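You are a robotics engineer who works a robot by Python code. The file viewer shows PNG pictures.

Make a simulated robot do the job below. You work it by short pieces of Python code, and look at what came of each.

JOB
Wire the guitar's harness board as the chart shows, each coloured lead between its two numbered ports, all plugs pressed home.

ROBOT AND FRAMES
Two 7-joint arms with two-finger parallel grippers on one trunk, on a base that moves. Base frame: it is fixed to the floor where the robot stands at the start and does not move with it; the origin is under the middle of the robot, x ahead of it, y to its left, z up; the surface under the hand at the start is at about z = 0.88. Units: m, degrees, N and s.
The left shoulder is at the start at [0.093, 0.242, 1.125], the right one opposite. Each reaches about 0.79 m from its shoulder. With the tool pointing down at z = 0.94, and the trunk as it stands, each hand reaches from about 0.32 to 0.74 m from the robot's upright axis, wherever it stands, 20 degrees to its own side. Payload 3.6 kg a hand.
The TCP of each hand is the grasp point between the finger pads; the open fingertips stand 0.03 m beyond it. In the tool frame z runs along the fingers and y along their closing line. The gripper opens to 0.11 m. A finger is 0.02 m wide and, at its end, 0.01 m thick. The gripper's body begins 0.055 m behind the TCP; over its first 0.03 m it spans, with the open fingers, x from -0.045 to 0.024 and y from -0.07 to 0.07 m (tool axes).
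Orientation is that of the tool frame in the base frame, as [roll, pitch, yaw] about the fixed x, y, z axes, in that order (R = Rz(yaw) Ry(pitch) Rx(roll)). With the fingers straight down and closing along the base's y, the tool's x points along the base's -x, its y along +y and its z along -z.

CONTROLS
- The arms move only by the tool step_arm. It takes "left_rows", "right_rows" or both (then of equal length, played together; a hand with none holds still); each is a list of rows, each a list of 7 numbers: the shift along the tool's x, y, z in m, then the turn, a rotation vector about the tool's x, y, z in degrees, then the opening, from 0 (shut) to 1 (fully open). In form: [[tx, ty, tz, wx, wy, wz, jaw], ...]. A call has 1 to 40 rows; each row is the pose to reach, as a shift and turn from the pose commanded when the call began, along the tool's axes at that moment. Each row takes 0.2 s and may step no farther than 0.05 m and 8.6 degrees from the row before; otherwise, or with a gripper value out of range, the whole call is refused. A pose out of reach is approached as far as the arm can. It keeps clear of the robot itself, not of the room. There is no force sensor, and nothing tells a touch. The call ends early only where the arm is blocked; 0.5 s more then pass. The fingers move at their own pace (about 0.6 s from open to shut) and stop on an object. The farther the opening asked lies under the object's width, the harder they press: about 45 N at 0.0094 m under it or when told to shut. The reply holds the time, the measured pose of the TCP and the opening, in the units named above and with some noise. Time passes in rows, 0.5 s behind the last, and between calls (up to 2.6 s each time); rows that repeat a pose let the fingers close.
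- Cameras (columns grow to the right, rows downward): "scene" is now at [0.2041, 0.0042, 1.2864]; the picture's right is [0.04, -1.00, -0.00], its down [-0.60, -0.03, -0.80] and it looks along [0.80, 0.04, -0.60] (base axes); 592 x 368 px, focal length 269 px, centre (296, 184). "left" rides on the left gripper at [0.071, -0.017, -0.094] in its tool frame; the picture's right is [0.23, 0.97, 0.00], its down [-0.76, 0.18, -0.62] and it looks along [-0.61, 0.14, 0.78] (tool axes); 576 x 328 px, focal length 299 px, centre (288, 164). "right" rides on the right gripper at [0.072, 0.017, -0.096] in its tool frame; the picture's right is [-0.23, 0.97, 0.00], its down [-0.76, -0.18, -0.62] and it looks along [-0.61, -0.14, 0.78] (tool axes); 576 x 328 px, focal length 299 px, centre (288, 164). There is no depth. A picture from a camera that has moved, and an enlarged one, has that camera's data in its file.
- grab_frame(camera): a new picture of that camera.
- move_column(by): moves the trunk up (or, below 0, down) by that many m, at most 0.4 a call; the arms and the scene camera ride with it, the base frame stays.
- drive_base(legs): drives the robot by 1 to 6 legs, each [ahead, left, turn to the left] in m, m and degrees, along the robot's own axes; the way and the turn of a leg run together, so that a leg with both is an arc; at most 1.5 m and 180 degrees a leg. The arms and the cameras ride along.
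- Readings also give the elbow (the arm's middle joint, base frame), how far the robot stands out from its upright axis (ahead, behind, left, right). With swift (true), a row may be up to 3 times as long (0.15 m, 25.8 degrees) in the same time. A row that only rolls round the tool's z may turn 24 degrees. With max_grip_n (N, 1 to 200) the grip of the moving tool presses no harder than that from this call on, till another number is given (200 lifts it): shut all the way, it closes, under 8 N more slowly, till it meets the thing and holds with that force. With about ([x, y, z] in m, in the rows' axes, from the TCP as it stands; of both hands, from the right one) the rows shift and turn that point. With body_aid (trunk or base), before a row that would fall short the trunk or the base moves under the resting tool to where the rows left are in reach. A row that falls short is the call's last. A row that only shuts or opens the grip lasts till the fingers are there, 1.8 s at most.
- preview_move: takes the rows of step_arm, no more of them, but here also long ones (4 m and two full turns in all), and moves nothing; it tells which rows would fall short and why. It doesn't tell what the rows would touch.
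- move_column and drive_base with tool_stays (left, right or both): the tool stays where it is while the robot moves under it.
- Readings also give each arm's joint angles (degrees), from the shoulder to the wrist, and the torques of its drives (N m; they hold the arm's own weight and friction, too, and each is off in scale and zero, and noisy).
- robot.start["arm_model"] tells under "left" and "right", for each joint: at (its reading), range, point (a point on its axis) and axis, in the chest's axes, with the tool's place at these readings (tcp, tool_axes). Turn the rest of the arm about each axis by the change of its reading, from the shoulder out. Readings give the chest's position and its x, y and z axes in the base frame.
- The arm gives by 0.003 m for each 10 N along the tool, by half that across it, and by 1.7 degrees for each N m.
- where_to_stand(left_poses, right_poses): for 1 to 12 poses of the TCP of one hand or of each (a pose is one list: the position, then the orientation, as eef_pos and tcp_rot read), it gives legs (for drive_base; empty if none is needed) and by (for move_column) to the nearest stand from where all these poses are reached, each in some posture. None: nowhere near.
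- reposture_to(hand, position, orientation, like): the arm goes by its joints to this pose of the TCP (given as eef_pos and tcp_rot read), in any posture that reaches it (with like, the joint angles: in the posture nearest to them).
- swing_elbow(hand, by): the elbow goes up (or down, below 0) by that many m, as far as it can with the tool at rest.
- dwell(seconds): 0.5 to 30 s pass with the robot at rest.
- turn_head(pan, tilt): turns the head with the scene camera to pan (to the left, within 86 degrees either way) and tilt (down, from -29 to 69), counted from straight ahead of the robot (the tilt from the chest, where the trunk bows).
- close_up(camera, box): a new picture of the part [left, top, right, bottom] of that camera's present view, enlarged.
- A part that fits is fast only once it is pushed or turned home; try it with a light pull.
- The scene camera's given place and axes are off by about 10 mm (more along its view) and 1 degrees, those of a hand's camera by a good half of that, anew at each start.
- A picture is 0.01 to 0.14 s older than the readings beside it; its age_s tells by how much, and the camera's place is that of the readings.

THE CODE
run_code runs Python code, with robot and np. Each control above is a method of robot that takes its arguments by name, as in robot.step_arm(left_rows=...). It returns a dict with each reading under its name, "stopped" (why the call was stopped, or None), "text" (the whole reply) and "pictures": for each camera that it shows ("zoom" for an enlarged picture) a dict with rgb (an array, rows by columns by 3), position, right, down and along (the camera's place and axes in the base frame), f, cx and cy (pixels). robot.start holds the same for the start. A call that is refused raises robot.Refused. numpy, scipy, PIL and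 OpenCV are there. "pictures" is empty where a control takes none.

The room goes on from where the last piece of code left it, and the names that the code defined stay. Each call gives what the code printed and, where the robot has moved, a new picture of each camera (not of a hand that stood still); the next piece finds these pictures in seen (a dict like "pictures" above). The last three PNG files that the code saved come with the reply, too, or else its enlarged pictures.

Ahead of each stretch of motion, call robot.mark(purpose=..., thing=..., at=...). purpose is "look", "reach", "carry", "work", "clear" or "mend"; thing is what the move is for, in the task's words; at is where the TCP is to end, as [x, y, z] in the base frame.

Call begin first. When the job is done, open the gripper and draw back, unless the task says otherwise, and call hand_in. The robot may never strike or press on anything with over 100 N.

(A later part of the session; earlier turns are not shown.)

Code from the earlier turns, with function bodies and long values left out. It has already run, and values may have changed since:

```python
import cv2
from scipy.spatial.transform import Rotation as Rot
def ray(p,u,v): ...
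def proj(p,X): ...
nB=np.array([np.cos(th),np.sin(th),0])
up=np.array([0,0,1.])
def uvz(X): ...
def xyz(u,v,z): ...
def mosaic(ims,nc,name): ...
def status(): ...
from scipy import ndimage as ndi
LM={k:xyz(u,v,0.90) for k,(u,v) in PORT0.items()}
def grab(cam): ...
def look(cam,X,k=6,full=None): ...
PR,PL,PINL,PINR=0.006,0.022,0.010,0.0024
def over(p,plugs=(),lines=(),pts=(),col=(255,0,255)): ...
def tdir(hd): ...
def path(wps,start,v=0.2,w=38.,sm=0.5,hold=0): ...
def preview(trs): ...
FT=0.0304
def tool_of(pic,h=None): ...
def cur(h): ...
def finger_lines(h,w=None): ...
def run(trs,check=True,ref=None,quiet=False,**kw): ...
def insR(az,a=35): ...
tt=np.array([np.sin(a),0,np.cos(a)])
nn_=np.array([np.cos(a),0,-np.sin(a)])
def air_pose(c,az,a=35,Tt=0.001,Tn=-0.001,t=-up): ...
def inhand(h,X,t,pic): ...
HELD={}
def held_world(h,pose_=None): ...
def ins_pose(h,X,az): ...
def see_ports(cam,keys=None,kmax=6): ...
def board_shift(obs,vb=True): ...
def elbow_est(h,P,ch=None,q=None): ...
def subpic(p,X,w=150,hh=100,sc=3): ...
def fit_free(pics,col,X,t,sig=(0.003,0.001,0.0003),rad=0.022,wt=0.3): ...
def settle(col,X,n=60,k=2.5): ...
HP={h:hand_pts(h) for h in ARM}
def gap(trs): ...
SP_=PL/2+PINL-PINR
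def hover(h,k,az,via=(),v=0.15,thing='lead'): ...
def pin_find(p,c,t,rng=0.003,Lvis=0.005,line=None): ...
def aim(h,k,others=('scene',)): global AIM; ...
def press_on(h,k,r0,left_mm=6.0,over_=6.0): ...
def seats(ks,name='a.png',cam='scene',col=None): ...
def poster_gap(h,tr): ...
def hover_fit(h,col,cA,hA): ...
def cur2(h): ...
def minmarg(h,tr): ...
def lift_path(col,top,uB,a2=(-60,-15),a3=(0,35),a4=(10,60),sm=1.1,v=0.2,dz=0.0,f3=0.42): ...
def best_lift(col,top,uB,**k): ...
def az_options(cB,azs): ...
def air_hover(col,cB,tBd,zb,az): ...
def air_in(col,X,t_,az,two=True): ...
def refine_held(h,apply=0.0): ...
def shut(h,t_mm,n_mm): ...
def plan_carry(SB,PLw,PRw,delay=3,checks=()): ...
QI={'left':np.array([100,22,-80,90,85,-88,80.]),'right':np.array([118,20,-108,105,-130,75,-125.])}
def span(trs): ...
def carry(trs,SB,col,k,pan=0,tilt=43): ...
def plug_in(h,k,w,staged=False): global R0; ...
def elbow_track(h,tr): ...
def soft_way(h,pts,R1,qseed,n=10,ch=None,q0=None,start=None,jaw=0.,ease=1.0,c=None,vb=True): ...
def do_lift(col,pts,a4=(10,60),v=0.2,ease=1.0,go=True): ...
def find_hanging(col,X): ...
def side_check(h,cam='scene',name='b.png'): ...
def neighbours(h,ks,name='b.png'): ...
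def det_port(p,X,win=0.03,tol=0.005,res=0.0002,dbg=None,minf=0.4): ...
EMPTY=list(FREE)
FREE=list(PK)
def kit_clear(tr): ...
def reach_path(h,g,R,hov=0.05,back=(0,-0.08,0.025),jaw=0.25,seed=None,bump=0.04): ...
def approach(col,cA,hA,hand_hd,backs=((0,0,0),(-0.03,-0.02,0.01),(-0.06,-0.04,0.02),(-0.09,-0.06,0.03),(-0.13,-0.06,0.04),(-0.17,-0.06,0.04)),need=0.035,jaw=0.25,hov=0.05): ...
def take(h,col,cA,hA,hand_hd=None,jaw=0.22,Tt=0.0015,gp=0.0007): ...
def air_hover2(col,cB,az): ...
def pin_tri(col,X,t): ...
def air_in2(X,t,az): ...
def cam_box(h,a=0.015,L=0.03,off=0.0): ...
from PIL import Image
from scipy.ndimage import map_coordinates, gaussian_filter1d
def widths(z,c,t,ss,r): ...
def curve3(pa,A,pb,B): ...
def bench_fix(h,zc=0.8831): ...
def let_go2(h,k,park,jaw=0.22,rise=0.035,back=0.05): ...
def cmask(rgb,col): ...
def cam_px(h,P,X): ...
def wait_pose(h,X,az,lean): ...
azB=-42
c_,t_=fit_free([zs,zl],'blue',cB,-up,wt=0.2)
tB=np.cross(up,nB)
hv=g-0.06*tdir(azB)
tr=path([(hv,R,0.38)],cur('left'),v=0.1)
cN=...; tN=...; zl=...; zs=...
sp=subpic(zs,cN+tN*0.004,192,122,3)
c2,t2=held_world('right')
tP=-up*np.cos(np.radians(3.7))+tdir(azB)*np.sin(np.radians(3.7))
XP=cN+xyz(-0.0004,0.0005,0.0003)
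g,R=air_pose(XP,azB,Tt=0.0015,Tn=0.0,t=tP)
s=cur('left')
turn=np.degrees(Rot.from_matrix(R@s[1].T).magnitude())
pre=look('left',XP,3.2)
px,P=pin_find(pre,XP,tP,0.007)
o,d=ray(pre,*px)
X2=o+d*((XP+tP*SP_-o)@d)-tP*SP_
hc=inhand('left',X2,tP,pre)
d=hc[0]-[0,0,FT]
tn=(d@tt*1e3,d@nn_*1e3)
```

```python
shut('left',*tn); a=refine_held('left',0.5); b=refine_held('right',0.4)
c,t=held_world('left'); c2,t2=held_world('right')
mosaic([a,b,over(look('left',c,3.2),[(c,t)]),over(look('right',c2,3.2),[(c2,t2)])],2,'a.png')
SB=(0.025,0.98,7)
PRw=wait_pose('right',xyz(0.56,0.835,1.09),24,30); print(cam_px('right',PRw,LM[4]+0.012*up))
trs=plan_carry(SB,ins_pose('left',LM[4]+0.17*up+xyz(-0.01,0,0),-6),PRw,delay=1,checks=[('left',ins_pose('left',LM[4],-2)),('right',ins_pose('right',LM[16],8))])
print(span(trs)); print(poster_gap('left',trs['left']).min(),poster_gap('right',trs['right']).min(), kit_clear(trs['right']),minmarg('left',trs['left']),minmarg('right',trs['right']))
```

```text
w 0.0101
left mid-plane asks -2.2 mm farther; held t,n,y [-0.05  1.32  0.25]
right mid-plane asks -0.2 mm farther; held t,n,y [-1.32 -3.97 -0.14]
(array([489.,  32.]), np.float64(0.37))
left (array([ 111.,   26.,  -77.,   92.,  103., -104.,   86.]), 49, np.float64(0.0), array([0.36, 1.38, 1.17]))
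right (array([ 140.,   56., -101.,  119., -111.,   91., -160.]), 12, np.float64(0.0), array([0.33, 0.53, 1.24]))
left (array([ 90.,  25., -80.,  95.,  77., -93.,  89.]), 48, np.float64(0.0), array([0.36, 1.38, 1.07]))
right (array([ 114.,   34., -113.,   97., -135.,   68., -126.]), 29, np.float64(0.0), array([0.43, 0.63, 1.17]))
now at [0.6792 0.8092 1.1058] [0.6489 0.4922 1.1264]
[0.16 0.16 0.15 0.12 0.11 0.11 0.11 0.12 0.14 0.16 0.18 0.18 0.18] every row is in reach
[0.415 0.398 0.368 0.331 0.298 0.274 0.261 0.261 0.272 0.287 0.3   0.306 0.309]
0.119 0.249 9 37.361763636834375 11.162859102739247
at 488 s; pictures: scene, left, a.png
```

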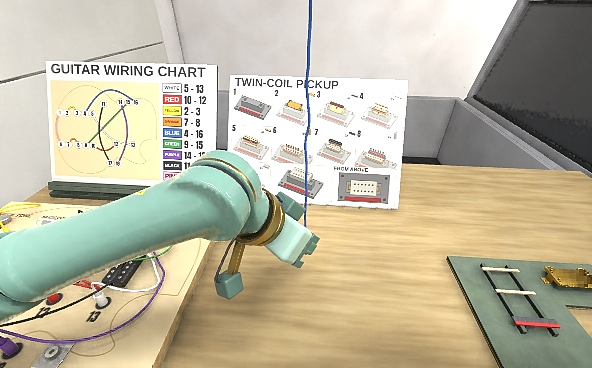

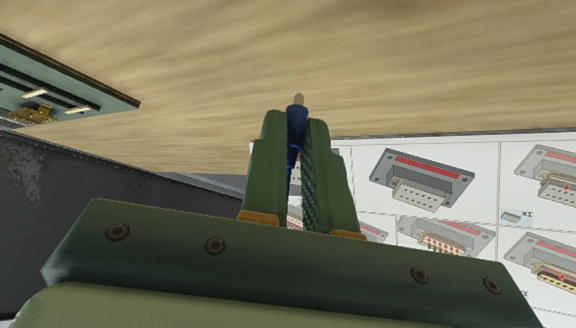

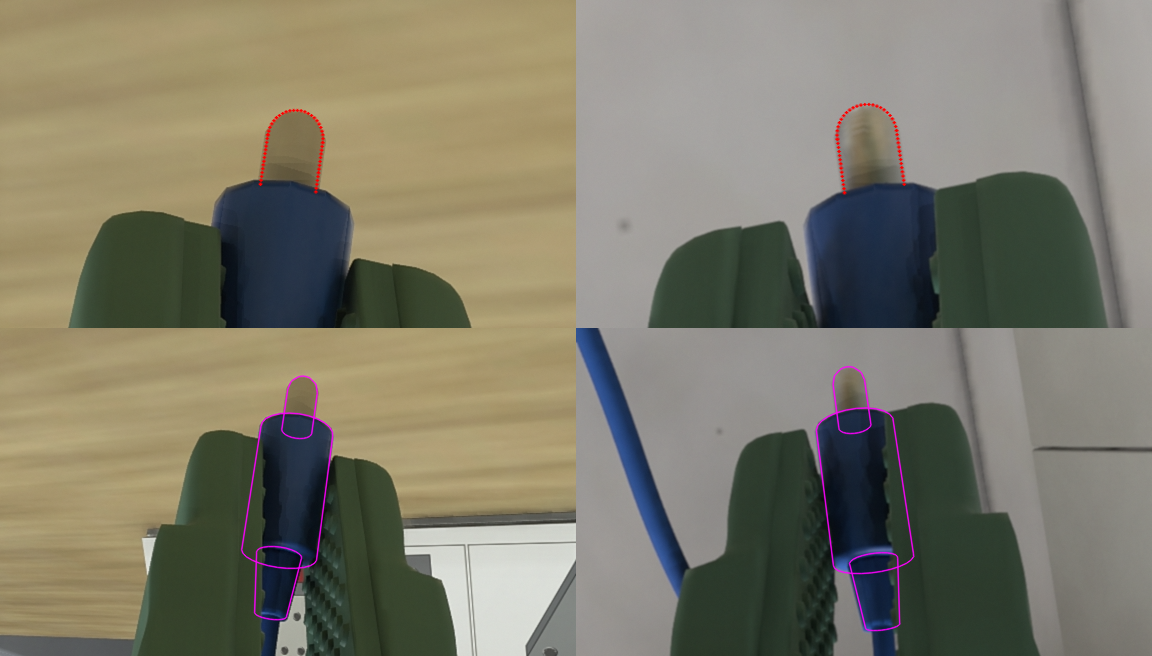

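```python
carry(trs,SB,'blue',4,pan=0,tilt=41)
zs=look('scene',LM[4]+0.02*up,4.5); zr=look('right',LM[4]+0.02*up,3)
c2,t2=held_world('right'); sp=subpic(look('scene',c2+t2*0.006,6),c2+t2*0.006,288,184,2)
L=[np.array([LM[4],LM[4]+0.055*up])]
mosaic([over(zs,[],L),over(zr,[],L),over(sp,[(c2,t2)],finger_lines('right')),sp['rgb']],2,'a.png')
```

```text
left err mm [-1.   0.3 -1.2] (reading [-0.9 -1.7 -0.9] ) deg [ 0.01  0.14 -0.13] rows 13 w 0.0101
right err mm [-0.6 -1.5 -0.1] (reading [-0.6 -0.6 -0.2] ) deg [ 0.19  0.13 -0.12] rows 13 w 0.0103
t 494.8 base uv [0.0288 0.982 ] hd 6.6 out [0.641, 0.28, 0.419, 0.552] chest [0.0994 0.9916 1.1288] pitch 11.9
  left [0.6252 1.1313 1.1061] z [ 0.57 -0.06 -0.82] w 0.0101 q [109.5, 25.2, -75.0, 92.6, 102.8, -105.5, 86.4] elbow [0.37 1.37 1.17]
  right [0.5438 0.8255 1.1272] z [ 0.46  0.19 -0.87] w 0.0103 q [140.1, 56.0, -101.6, 119.5, -111.0, 91.7, -160.1] elbow [0.33 0.53 1.24]
at 495 s; pictures: scene, right, left, a.png
```

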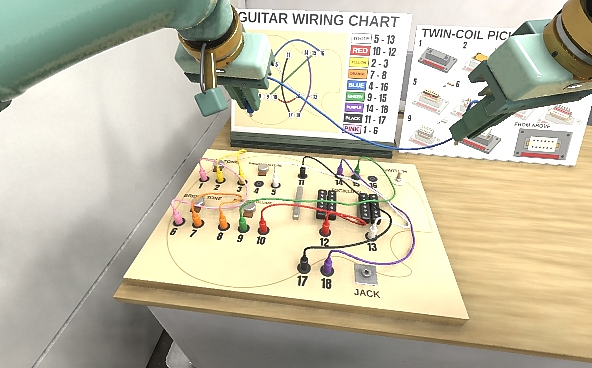

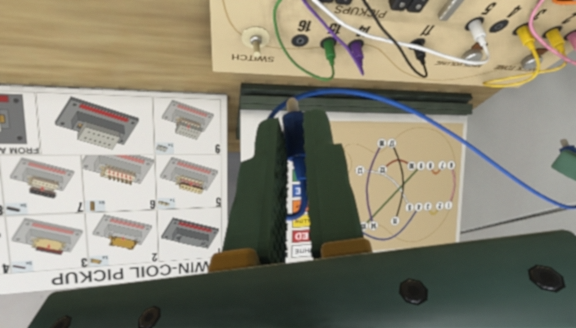

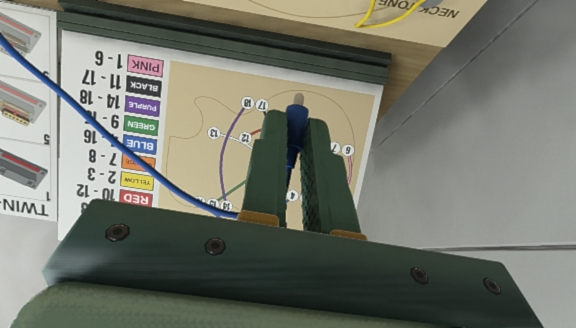

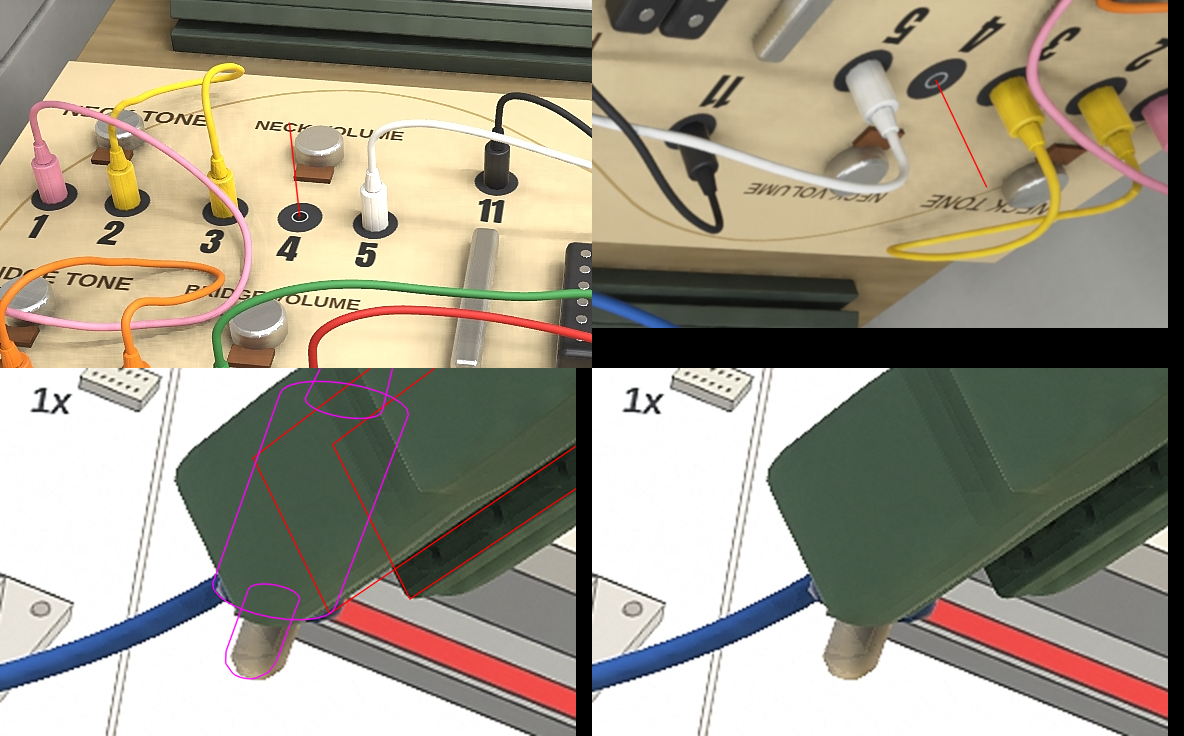

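```python
hover('left',4,-2,via=[ins_pose('left',LM[4]+0.075*up,-2)],thing='blue lead'); print(aim('left',4,('right','scene')))
```

```text
gap 0.18
left err mm [ 0.1 -0.  -0.4] (reading [ 1.5 -1.9  1.6] ) deg [-0.02  0.11  0.19] rows 8 w 0.0101
ports [1, 2, 3, 4, 5, 11, 14] shift [ 0.25  0.99 -0.68] [ 0.09 -0.02 -0.08] rms 0.39
own camera: face [-0.24 -0.91 19.64] pin off the model by [-0.04 -0.01 -0.07] mid-plane: farther by -1.07
right : face [-1.72 -1.09 20.49] farther by -1.72, miss 0.20 mm, angle 43 ports [2, 4, 5, 11, 14, 15, 16]
scene : face [-1.87 -1.11 20.58] farther by -1.89, miss 0.10 mm, angle 13 ports [1, 2, 4, 5, 6, 7, 8, 9, 10, 11, 12, 13, 15, 16, 17, 18]
{'own': array([-0.2422, -0.91  , 19.6379]), 'mid': array([-1.1631, -1.024 , 20.1716]), 'right': array([-1.7207, -1.0929, 20.4947]), 'scene': array([-1.8657, -1.1109, 20.5787])}
at 497 s; pictures: scene, left, a.png
```

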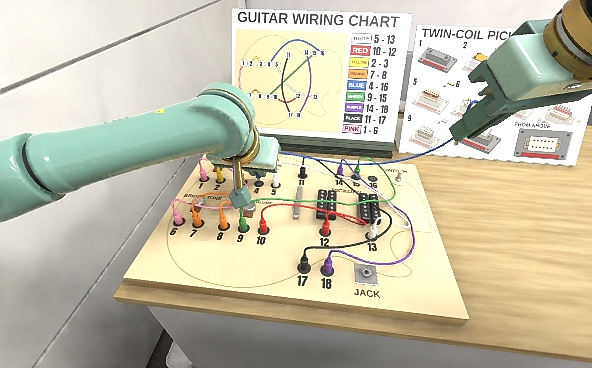

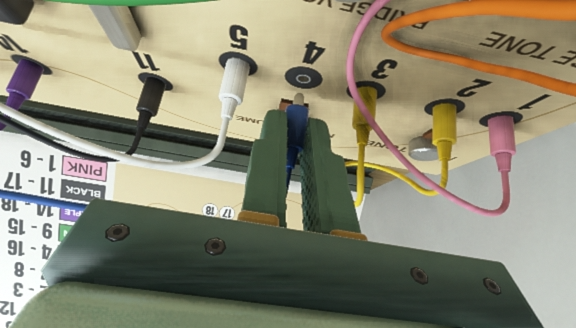

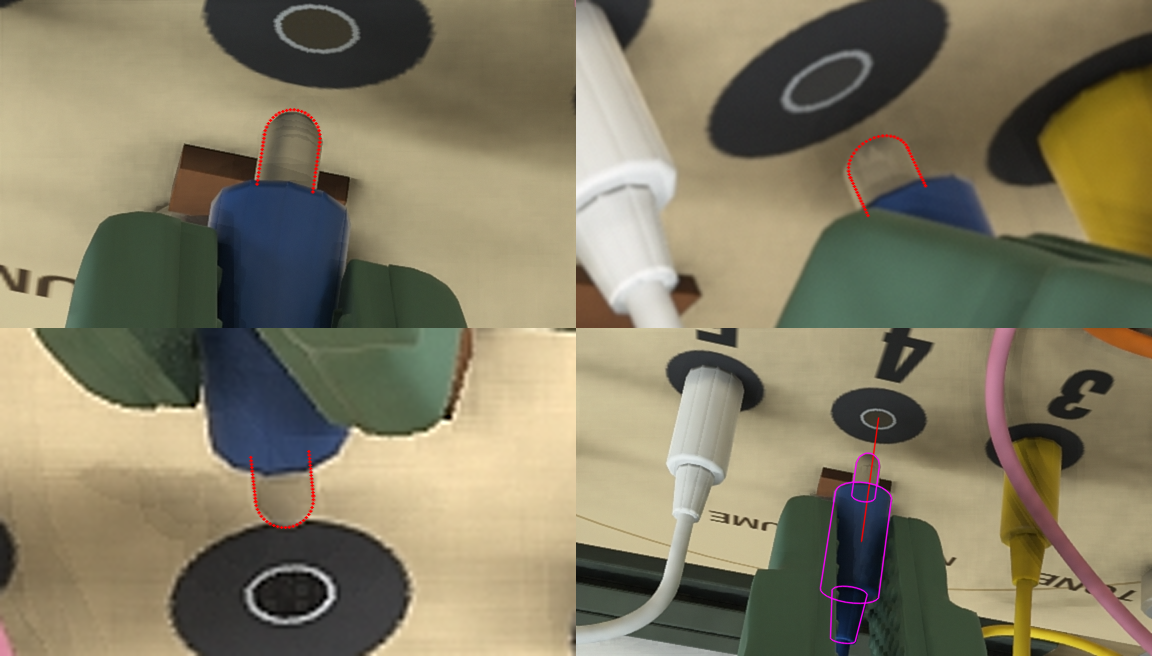

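```python
ok=plug_in('left',4,{'right':1,'mid':0.7,'scene':0.5}); print(ok)
```

```text
held t,n,y [-0.75  2.69  0.03]
offset [-1.58 -1.08 20.41]
pressed: face [-0.15 -0.01  0.2 ] force [ -5.9   0.8 -11.7] w 0.0101
pulled: face [-0.1  -0.05  0.28] force [-3.9  0.4  5.2]
True
at 500 s; pictures: scene, left, a.png
```

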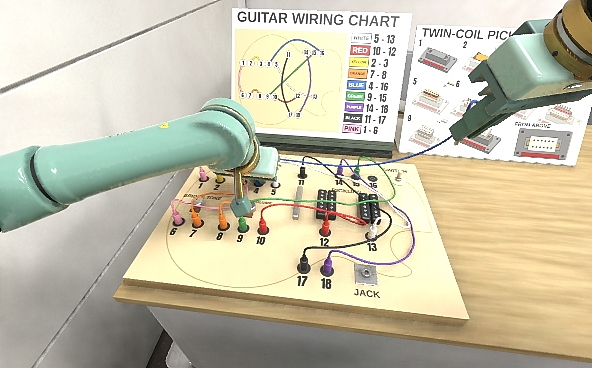

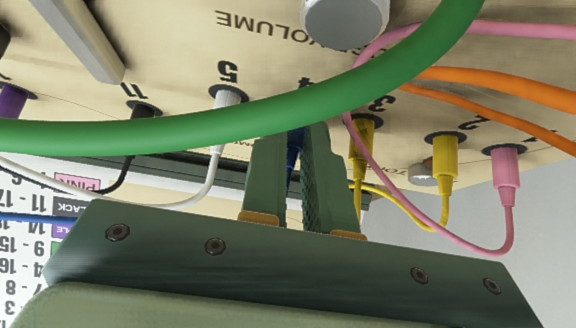

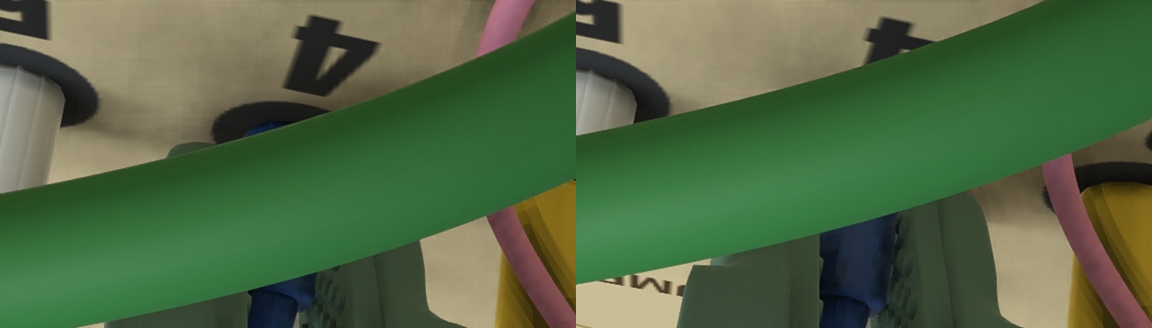

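```python
neighbours('right',[4,5],'a.png')
EMPTY.remove(4); park=(xyz(0.52,1.155,1.115),insR(-30,30)); print(cam_px('left',park,LM[16]+0.012*up),elbow_est('left',park,q=QI['left']))
let_go2('left',4,park,jaw=0.3,rise=0.03); seats([3,4,5,9],'b.png')
```

```text
(array([174.,  86.]), np.float64(0.44)) (array([ 112.,   41.,  -72.,  113.,  121., -103.,   69.]), 31, np.float64(0.0), array([0.32, 1.44, 1.18]))
left err mm [ 1.2 -1.8 -0.9] (reading [ 0.4 -2.9  0.4] ) deg [-0.26 -0.3   0.09] rows 10 w 0.0334
at 503 s; pictures: scene, left, a.png
```

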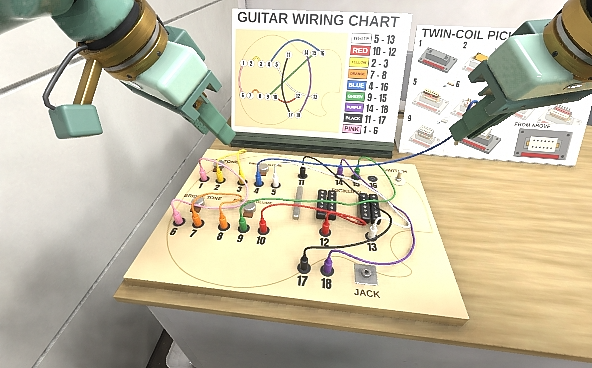

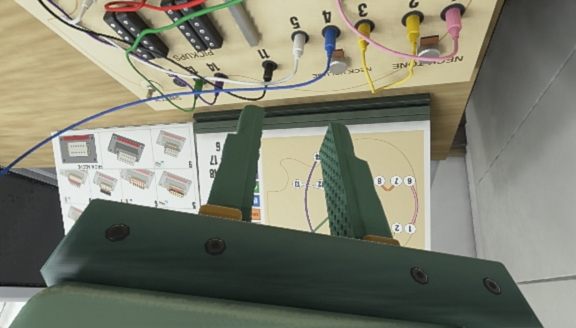

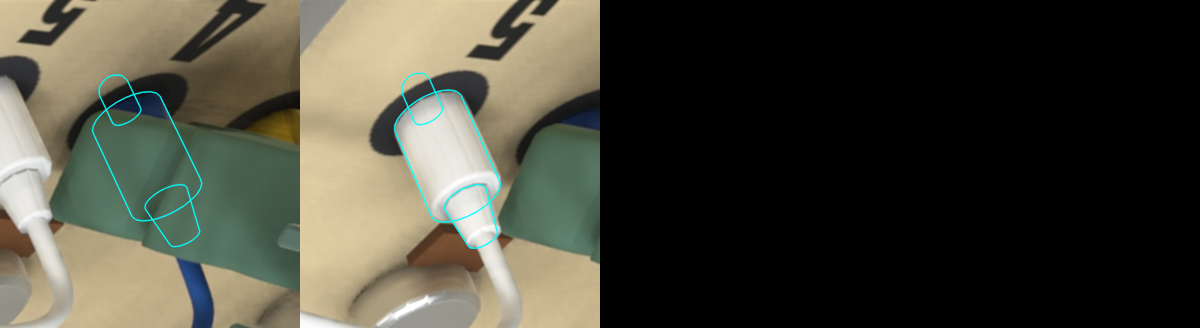

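View /workdir/runs/start0/b.png

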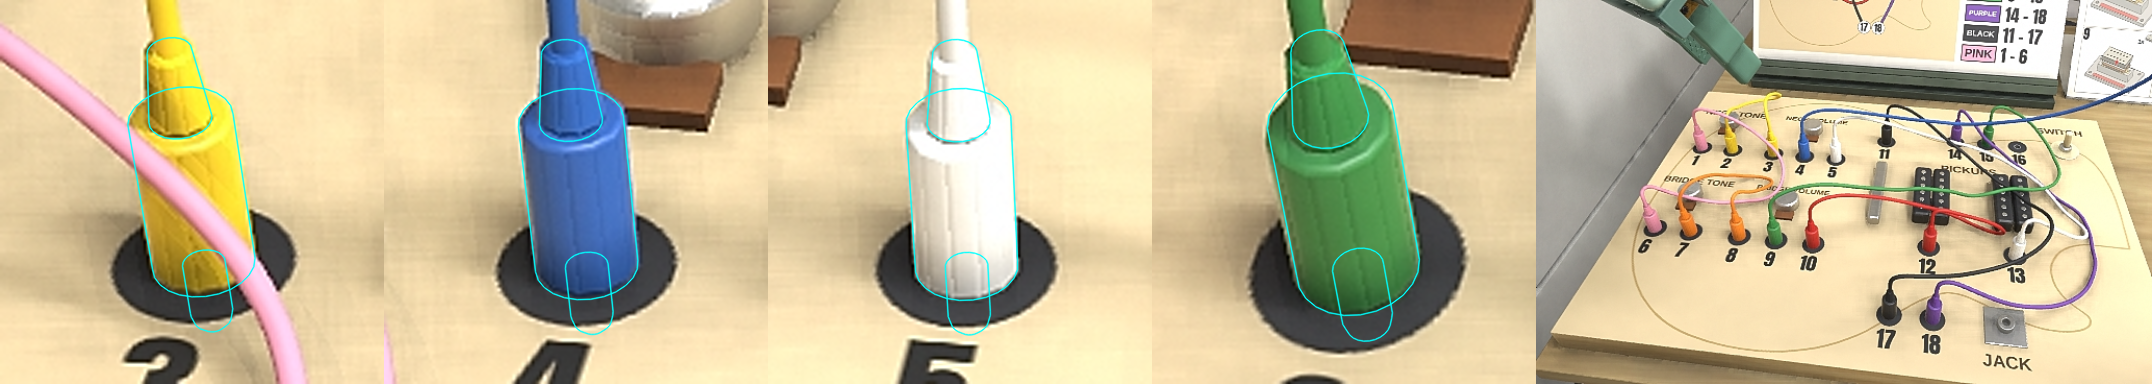

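```python
c,t=held_world('right'); z=look('right',c+t*0.016,6); p,R=tool_of(z); c,t=held_world('right',(p,R)); d=R.T@(c+t*SP_-z['position']); d/=np.linalg.norm(d)
HELD['right']=(HELD['right'][0]-0.0008*d,HELD['right'][1]); e=HELD['right'][0]-[0,0,FT]; print((np.array([e@tt,e@nn_,e[1]])*1e3).round(2))
via=[ins_pose('right',xyz(0.675,0.872,1.085),12),ins_pose('right',xyz(0.710,0.892,1.02),7),ins_pose('right',xyz(0.709,0.893,0.945),7)]
trs={'right':path([(*P,0.) for P in via]+[(*ins_pose('right',LM[16]+0.0195*up,7),0.,0.12)],cur('right'),v=0.15)}
print(len(trs['right']),gap(trs).min(),preview(trs), minmarg('right',trs['right']),poster_gap('right',trs['right']).min())
P=ins_pose('right',LM[16],7); H=uvz(HP['right']@P[1].T+P[0]); print('nearest to the switch tip',np.linalg.norm(H-[0.695,0.83,0.93],axis=1).min())
zs=look('scene',LM[16]+0.03*up,5); zr=look('right',LM[16]+0.03*up,3); L=[np.array([LM[16],LM[16]+0.055*up])]
mosaic([over(zs,[],L),over(zr,[],L)],2,'a.png')
```

```text
[-1.7  -3.27 -0.06]
13 0.16 every row is in reach 12.40351935170247 0.066
nearest to the switch tip 0.03440226860428164
at 503 s; pictures: scene, a.png
```

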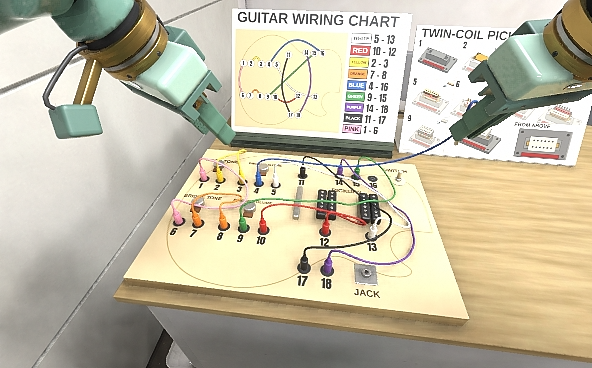

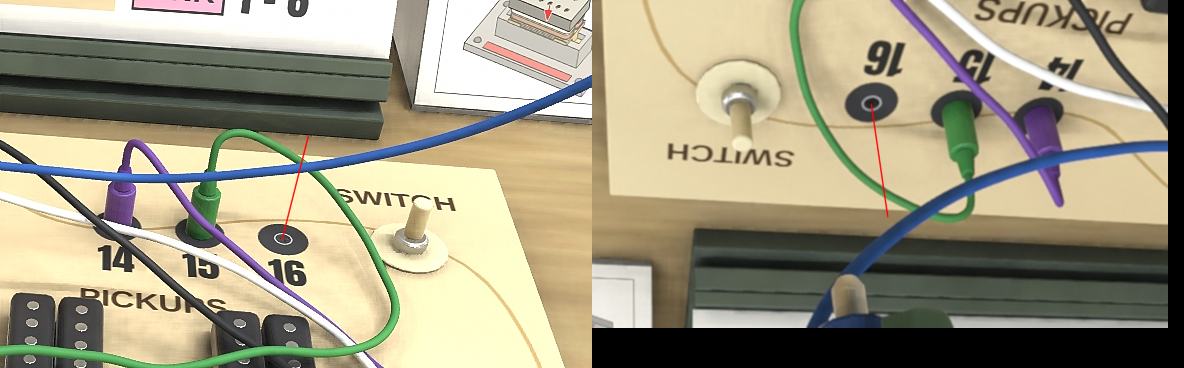

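```python
zl=look('left',LM[16]+0.03*up,4.5)
def col_curve(p,col,box):
    m=cmask(p['rgb'],col)>0; k=np.zeros_like(m); k[box[1]:box[3],box[0]:box[2]]=True; return m&k
G=np.stack(np.meshgrid(np.arange(0.64,0.74,0.001),np.arange(0.86,0.925,0.004),np.arange(0.915,0.975,0.001),indexing='ij'),-1)
Xg=G[...,0:1]*nB+G[...,1:2]*tB+G[...,2:3]*up; cost=0
for p in(zs,zr,zl):
    hs=cv2.cvtColor(cv2.GaussianBlur(np.ascontiguousarray(p['rgb']),(3,3),0),cv2.COLOR_RGB2HSV); m=(hs[...,0]>45)&(hs[...,0]<75)&(hs[...,1]>85)
    D=ndi.distance_transform_edt(~m)-0.5*ndi.distance_transform_edt(m); P=proj(p,Xg.reshape(-1,3)); cost=cost+map_coordinates(D,[P[:,1],P[:,0]],order=1,cval=99).reshape(G.shape[:3])
for j in range(G.shape[1]):
    i,k=np.unravel_index(cost[:,j].argmin(),cost[:,j].shape); print(G[i,j,k].round(3),cost[i,j,k].round(1))
Image.fromarray(over(zl,[],L)).save('a.png')
```

```text
[0.677 0.86  0.915] -4.8
[0.684 0.864 0.918] -5.2
[0.689 0.868 0.921] -4.8
[0.692 0.872 0.925] -4.6
[0.697 0.876 0.929] -1.9
[0.699 0.88  0.931] -5.0
[0.701 0.884 0.934] -4.7
[0.7   0.888 0.937] -0.9
[0.702 0.892 0.94 ] -3.5
[0.702 0.896 0.942] -5.2
[0.703 0.9   0.944] -5.5
[0.703 0.904 0.946] -5.3
[0.703 0.908 0.948] 1.7
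[0.703 0.912 0.951] -2.8
[0.702 0.916 0.952] -6.2
[0.708 0.92  0.947] -5.7
[0.699 0.924 0.915] -7.2
at 503 s; pictures: a.png
```

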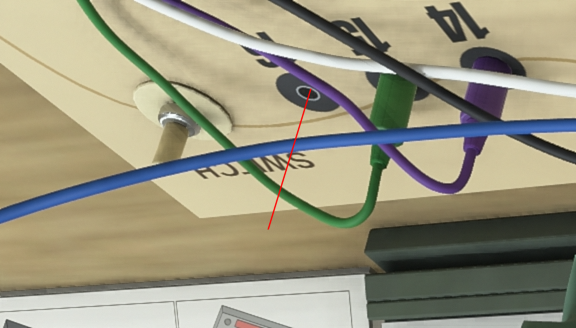

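```python
via=[ins_pose('right',xyz(0.67,0.86,1.09),8),ins_pose('right',xyz(0.725,0.885,1.065),-2),ins_pose('right',xyz(0.70,0.893,1.015),2),ins_pose('right',xyz(0.682,0.894,0.985),5)]
trs={'right':path([(*P,0.) for P in via],cur('right'),v=0.15)}
pv=preview(trs); print(len(trs['right']),gap(trs).min(),pv, minmarg('right',trs['right']),poster_gap('right',trs['right']).min())
if 'fall short' not in pv and poster_gap('right',trs['right']).min()>0.04:
    robot.mark(purpose='carry',thing='blue lead, plug into port 16',at=list(ins_pose('right',LM[16],5)[0])); run(trs)
zs=look('scene',LM[16]+0.03*up,4); zr=look('right',LM[16]+0.03*up,1.5); zl=look('left',LM[16]+0.04*up,2.8)
mosaic([over(zs,[],L),over(zr,[],L),over(zl,[],L)],2,'a.png')
```

```text
12 0.15 every row is in reach 12.583478598895283 0.099
right err mm [ 0.5 -0.3  0.8] (reading [1.5 0.  0.5] ) deg [-0.19  0.2  -0.23] rows 12 w 0.0103
at 506 s; pictures: scene, right, a.png
```

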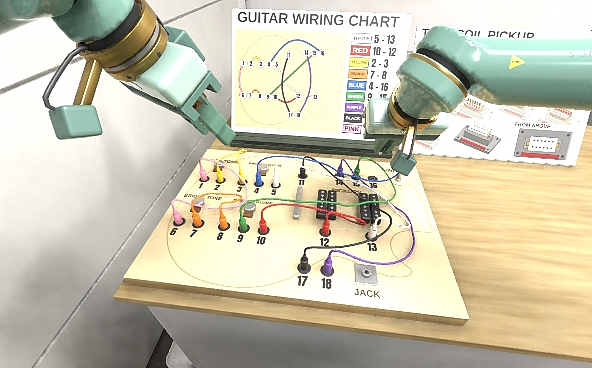

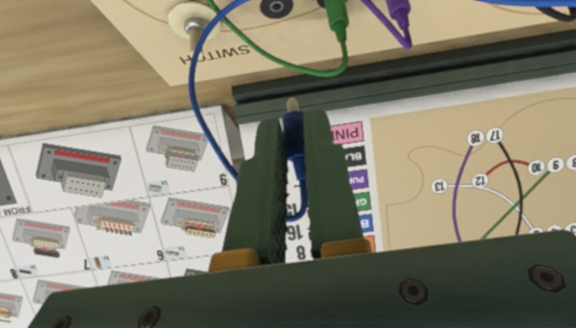

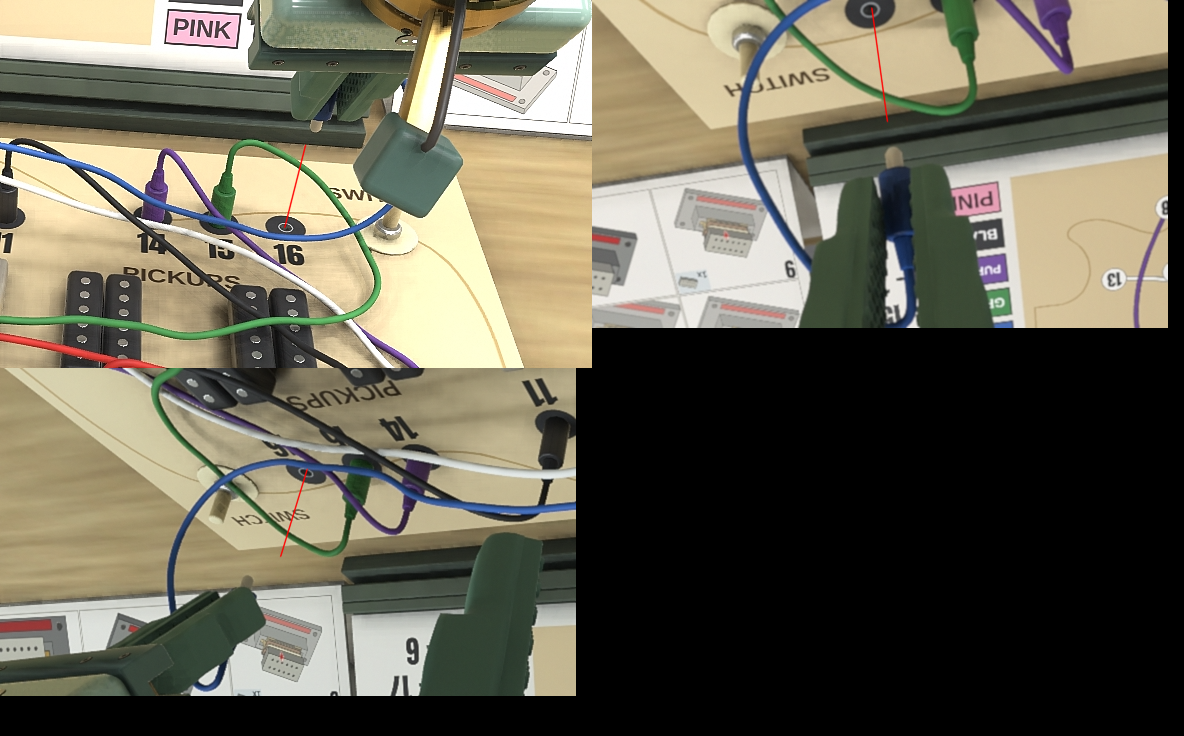

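```python
G=np.stack(np.meshgrid(np.arange(0.58,0.74,0.001),np.arange(0.84,1.0,0.01),np.arange(0.90,0.99,0.001),indexing='ij'),-1)
Xg=G[...,0:1]*nB+G[...,1:2]*tB+G[...,2:3]*up; cost=0
for p in(zs,zl):
    m=cmask(p['rgb'],'blue')>0
    D=ndi.distance_transform_edt(~m)-0.5*ndi.distance_transform_edt(m); P=proj(p,Xg.reshape(-1,3)); cost=cost+map_coordinates(D,[P[:,1],P[:,0]],order=1,cval=99).reshape(G.shape[:3])
for j in range(G.shape[1]):
    i,k=np.unravel_index(cost[:,j].argmin(),cost[:,j].shape); print(G[i,j,k].round(3),cost[i,j,k].round(1))
```

```text
[0.687 0.84  0.926] 11.7
[0.677 0.85  0.937] -1.5
[0.676 0.86  0.925] -2.5
[0.675 0.87  0.919] -2.4
[0.677 0.88  0.913] -2.2
[0.69  0.89  0.902] -3.0
[0.678 0.9   0.912] -2.3
[0.668 0.91  0.921] -1.4
[0.661 0.92  0.928] -2.1
[0.654 0.93  0.936] -3.0
[0.647 0.94  0.943] -3.6
[0.646 0.95  0.946] -3.0
[0.638 0.96  0.954] -2.9
[0.658 0.97  0.943] -3.5
[0.663 0.98  0.945] -2.2
[0.663 0.99  0.952] -3.2
[0.655 1.    0.961] -2.8
at 506 s; pictures: none, as the robot has not moved
```

```python
via=[ins_pose('right',xyz(0.688,0.894,0.96),5),ins_pose('right',xyz(0.687,0.894,0.921),5)]
trs={'right':path([(*P,0.) for P in via]+[(*ins_pose('right',LM[16]+0.0195*up,5),0.,0.05)],cur('right'),v=0.08)}
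print(np.array([uvz(p+R@(HELD['right'][0]+HELD['right'][1]*PL/2)) for p,R,_ in trs['right']]).round(3))
run(trs); print(aim('right',16,('left','scene')))
zs=look('scene',LM[16]+0.02*up,5); zl=look('left',LM[16]+0.02*up,3.5); mosaic([zs['rgb'],zl['rgb']],2,'b.png')
```

```text
[[0.683 0.894 0.982]
 [0.685 0.894 0.973]
 [0.687 0.894 0.959]
 [0.688 0.894 0.944]
 [0.689 0.894 0.93 ]
 [0.693 0.893 0.922]
 [0.697 0.893 0.92 ]
 [0.699 0.893 0.919]]
right err mm [ 0.1  0.3 -2.1] (reading [ 0.3 -0.2  0.1] ) deg [ 0.29 -0.03  0.2 ] rows 8 w 0.0103
ports [14, 16] shift [ 0.72 -0.89 -0.81] [ 0.    0.   -0.03] rms 0.33
own camera: face [-0.54  1.02 18.2 ] pin off the model by [-0.   -0.04 -0.  ] mid-plane: farther by 0.29
left : face [-0.62  1.02 18.24] farther by -0.09, miss 0.10 mm, angle 38 ports [1, 2, 3, 4, 5, 11, 14, 16]
scene : face [-1.09  1.04 18.49] farther by -0.63, miss 0.19 mm, angle 13 ports [1, 2, 3, 4, 5, 6, 7, 8, 9, 10, 11, 12, 13, 16, 17, 18]
{'own': array([-0.5385,  1.0156, 18.1984]), 'mid': array([-0.2868,  1.0063, 18.0646]), 'left': array([-0.6178,  1.0186, 18.2406]), 'scene': array([-1.0934,  1.0362, 18.4936])}
at 508 s; pictures: scene, right, a.png, b.png
```

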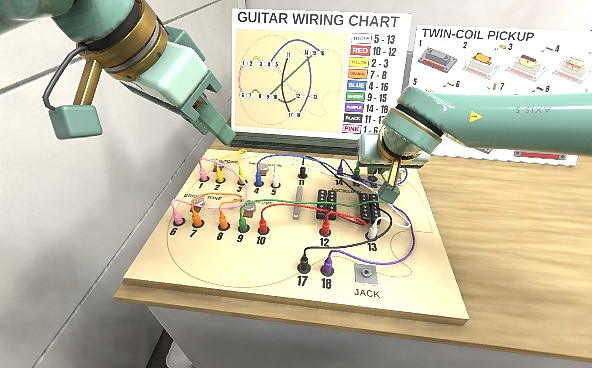

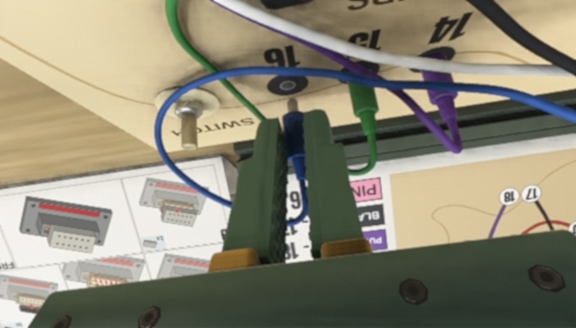

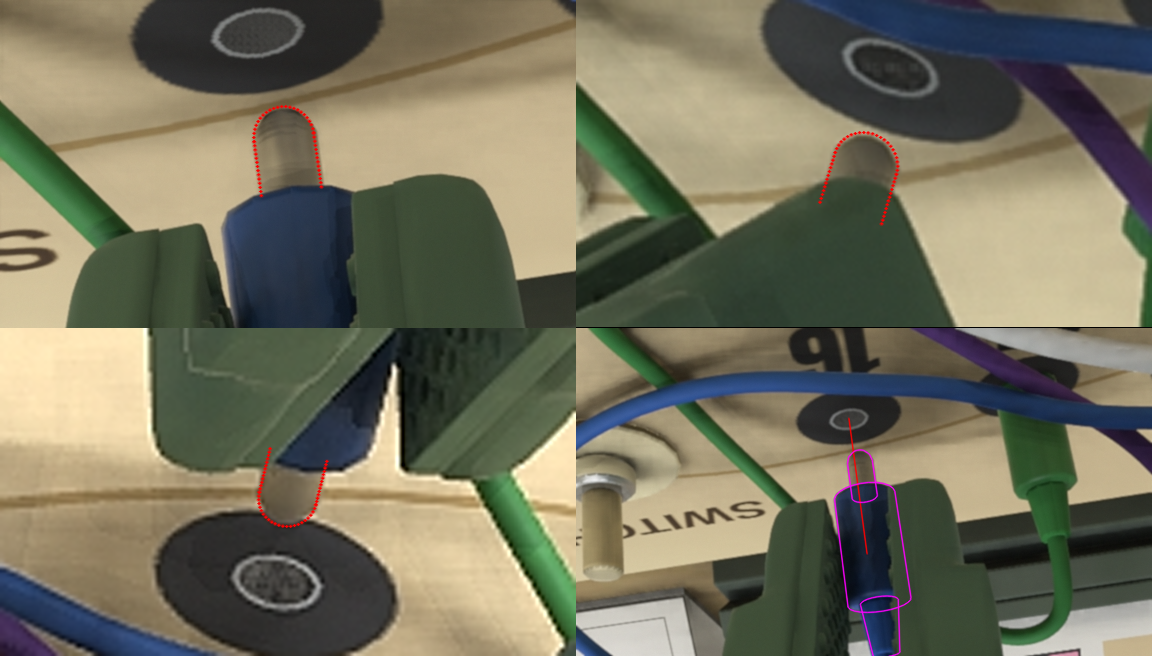

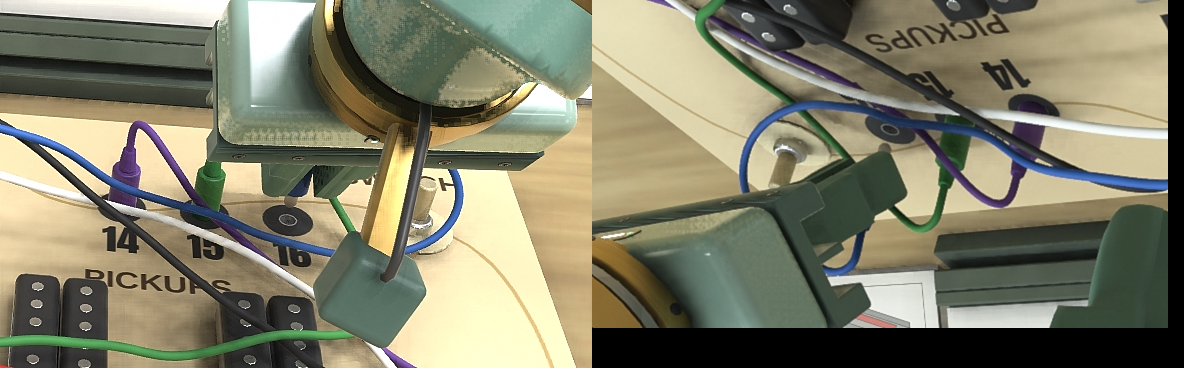

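```python
ok=plug_in('right',16,{'left':1,'mid':0.4,'scene':0.3}); print(ok)
```

```text
held t,n,y [-1.74 -3.17 -0.09]
offset [-0.62  1.02 18.24]
pressed: face [-0.27 -0.13  0.99] force [ 0.4 -0.5 -8.1] w 0.0103
pulled: face [ 0.06 -0.07  0.24] force [ 0.5 -3.   7.5]
True
at 510 s; pictures: scene, right, a.png
```

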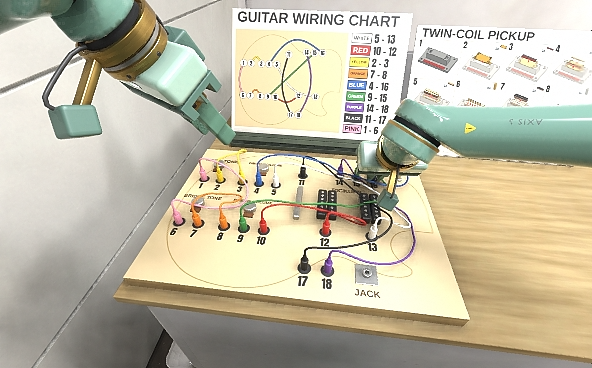

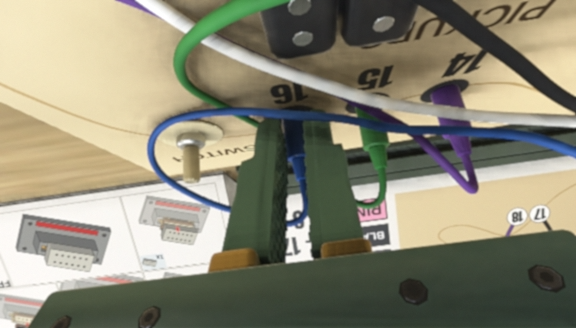

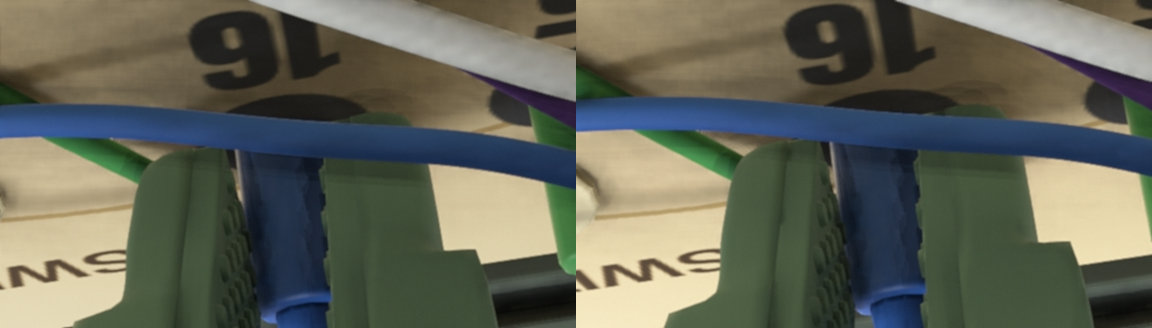

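```python
EMPTY.remove(16); let_go2('right',16,(xyz(0.52,0.80,1.115),insR(15,30)),jaw=0.3,rise=0.02)
seats([14,15,16],'a.png'); neighbours('right',[14,15,16,11],'b.png'); status()
```

```text
right err mm [-1.   3.2  0.7] (reading [-0.9  1.   1.3] ) deg [0.17 0.19 0.21] rows 10 w 0.0331
t 513.9 base uv [0.0288 0.9821] hd 6.6 out [0.545, 0.28, 0.492, 0.565] chest [0.0994 0.9916 1.1277] pitch 11.9
  left [0.5199 1.1528 1.1143] z [ 0.44 -0.25 -0.86] w 0.0334 q [109.9, 40.1, -69.3, 113.0, 120.7, -105.7, 70.8] elbow [0.32 1.44 1.17]
  right [0.5191 0.801  1.1163] z [ 0.48  0.12 -0.87] w 0.0331 q [143.2, 60.0, -104.0, 126.5, -114.9, 95.9, -150.7] elbow [0.31 0.52 1.24]
at 514 s; pictures: scene, right, a.png, b.png
```

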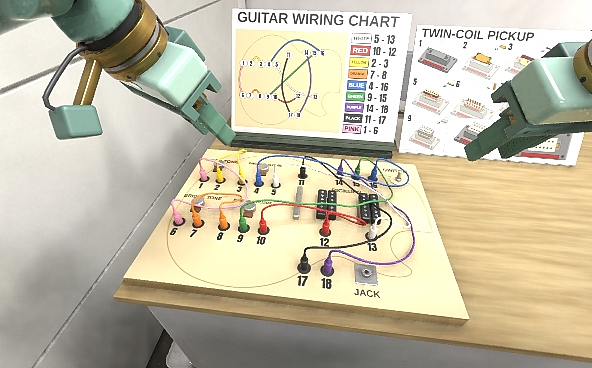

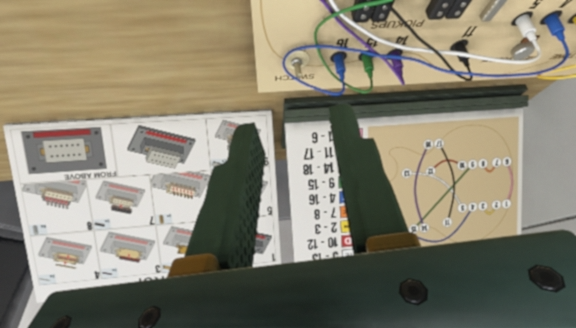

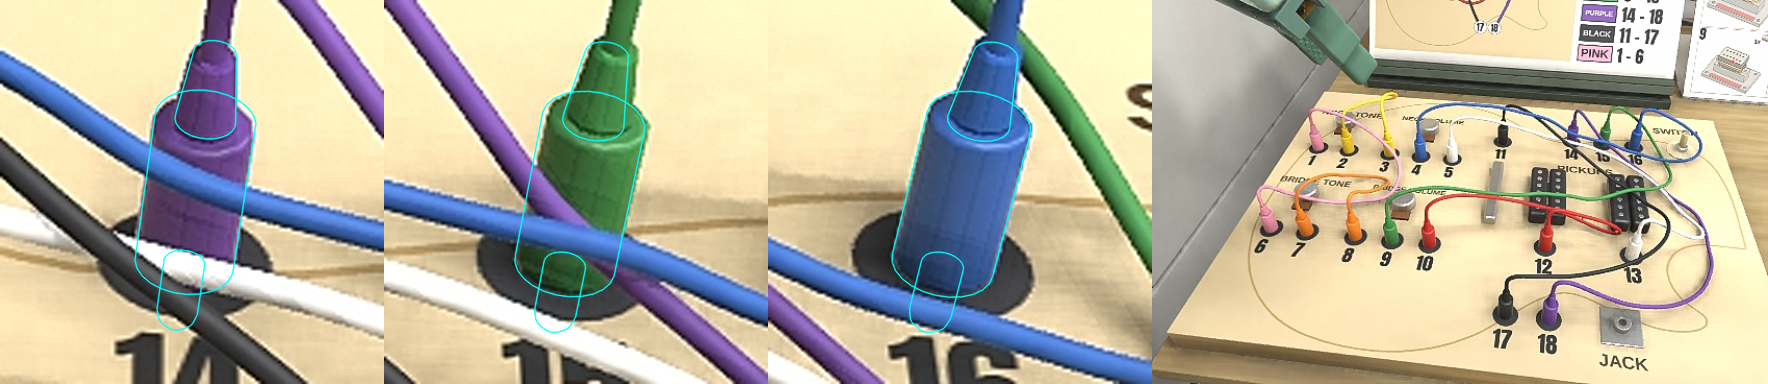

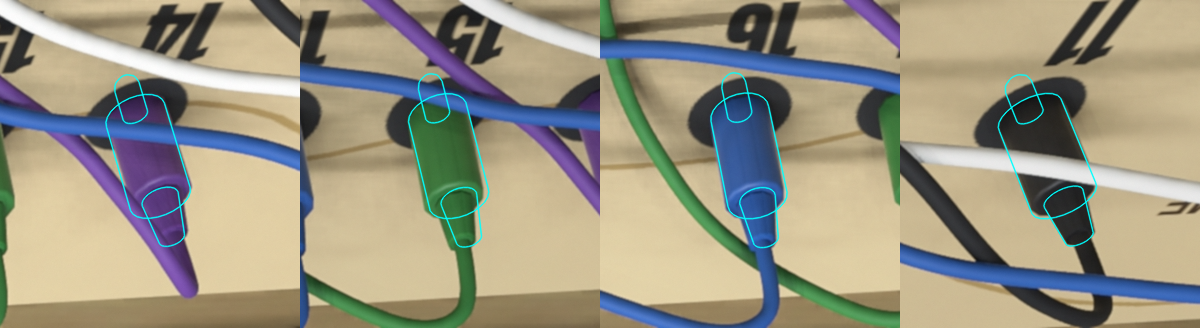

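```python
f=board_shift(see_ports('scene',FREE),False); fu=grab('scene'); ims=[]
for k in range(1,19):
    X=f(LM[k])+0.011*up; z=look('scene',X+0.002*up,6,fu); sp=subpic(z,X+0.002*up,96,128,2) if np.linalg.norm(X-z['position'])>0.52 else subpic(z,X+0.002*up,96,128,2)
    a=np.ascontiguousarray(over(sp,[(X,-up)],col=(0,255,255))); cv2.putText(a,str(k),(4,22),0,0.8,(255,0,255),2); ims.append(a)
mosaic(ims,6,'a.png')
zc=robot.close_up(camera='scene',box=[225,0,420,140])['pictures']['zoom']['rgb']; zb_=robot.close_up(camera='scene',box=[150,135,440,315])['pictures']['zoom']['rgb']
S=xyz(0.695,0.83,0.92); mosaic([zc,zb_,look('scene',S,6)['rgb'],look('right',S,4)['rgb']],2,'b.png')
```

```text
at 514 s; pictures: a.png, b.png
```

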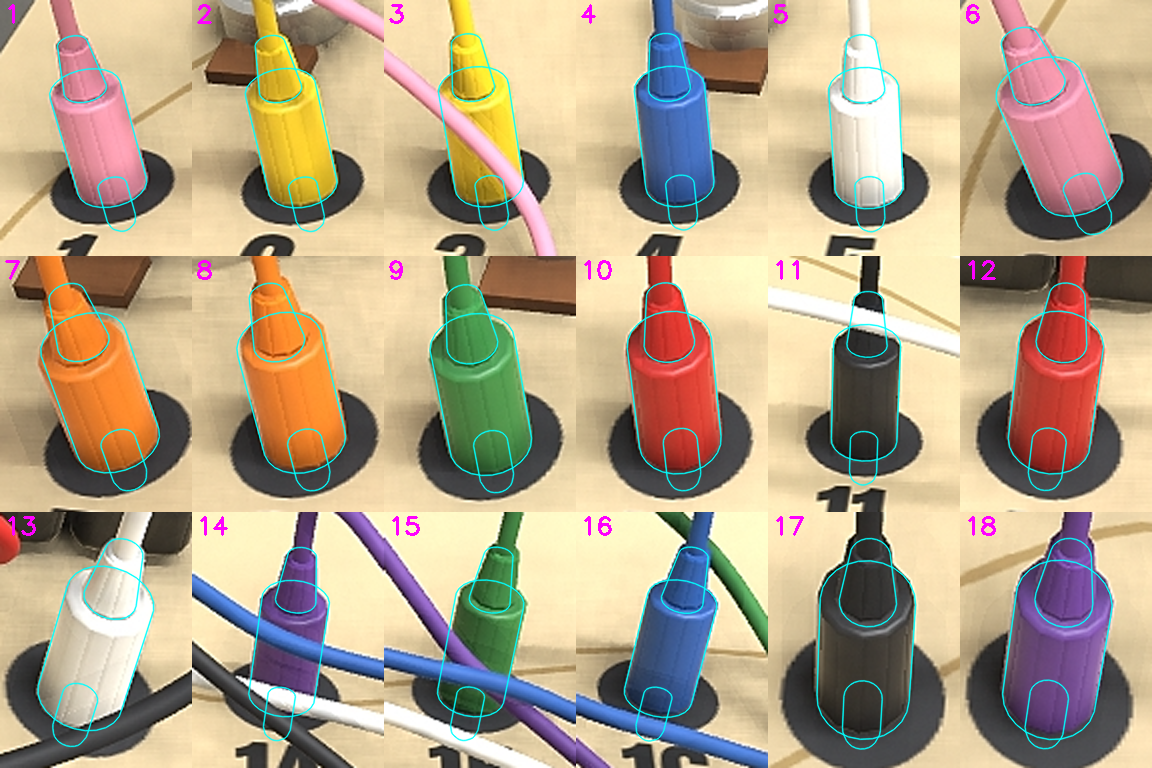

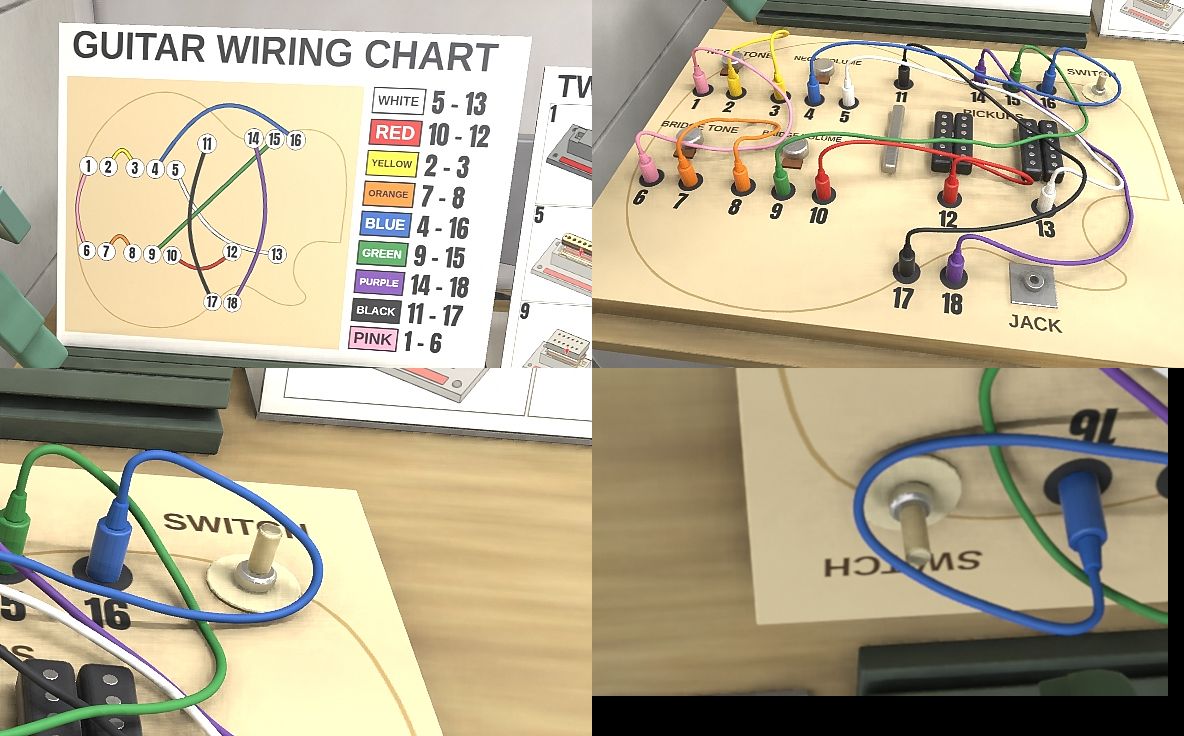

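Request:
hand_in()

```text
Handed in.
```

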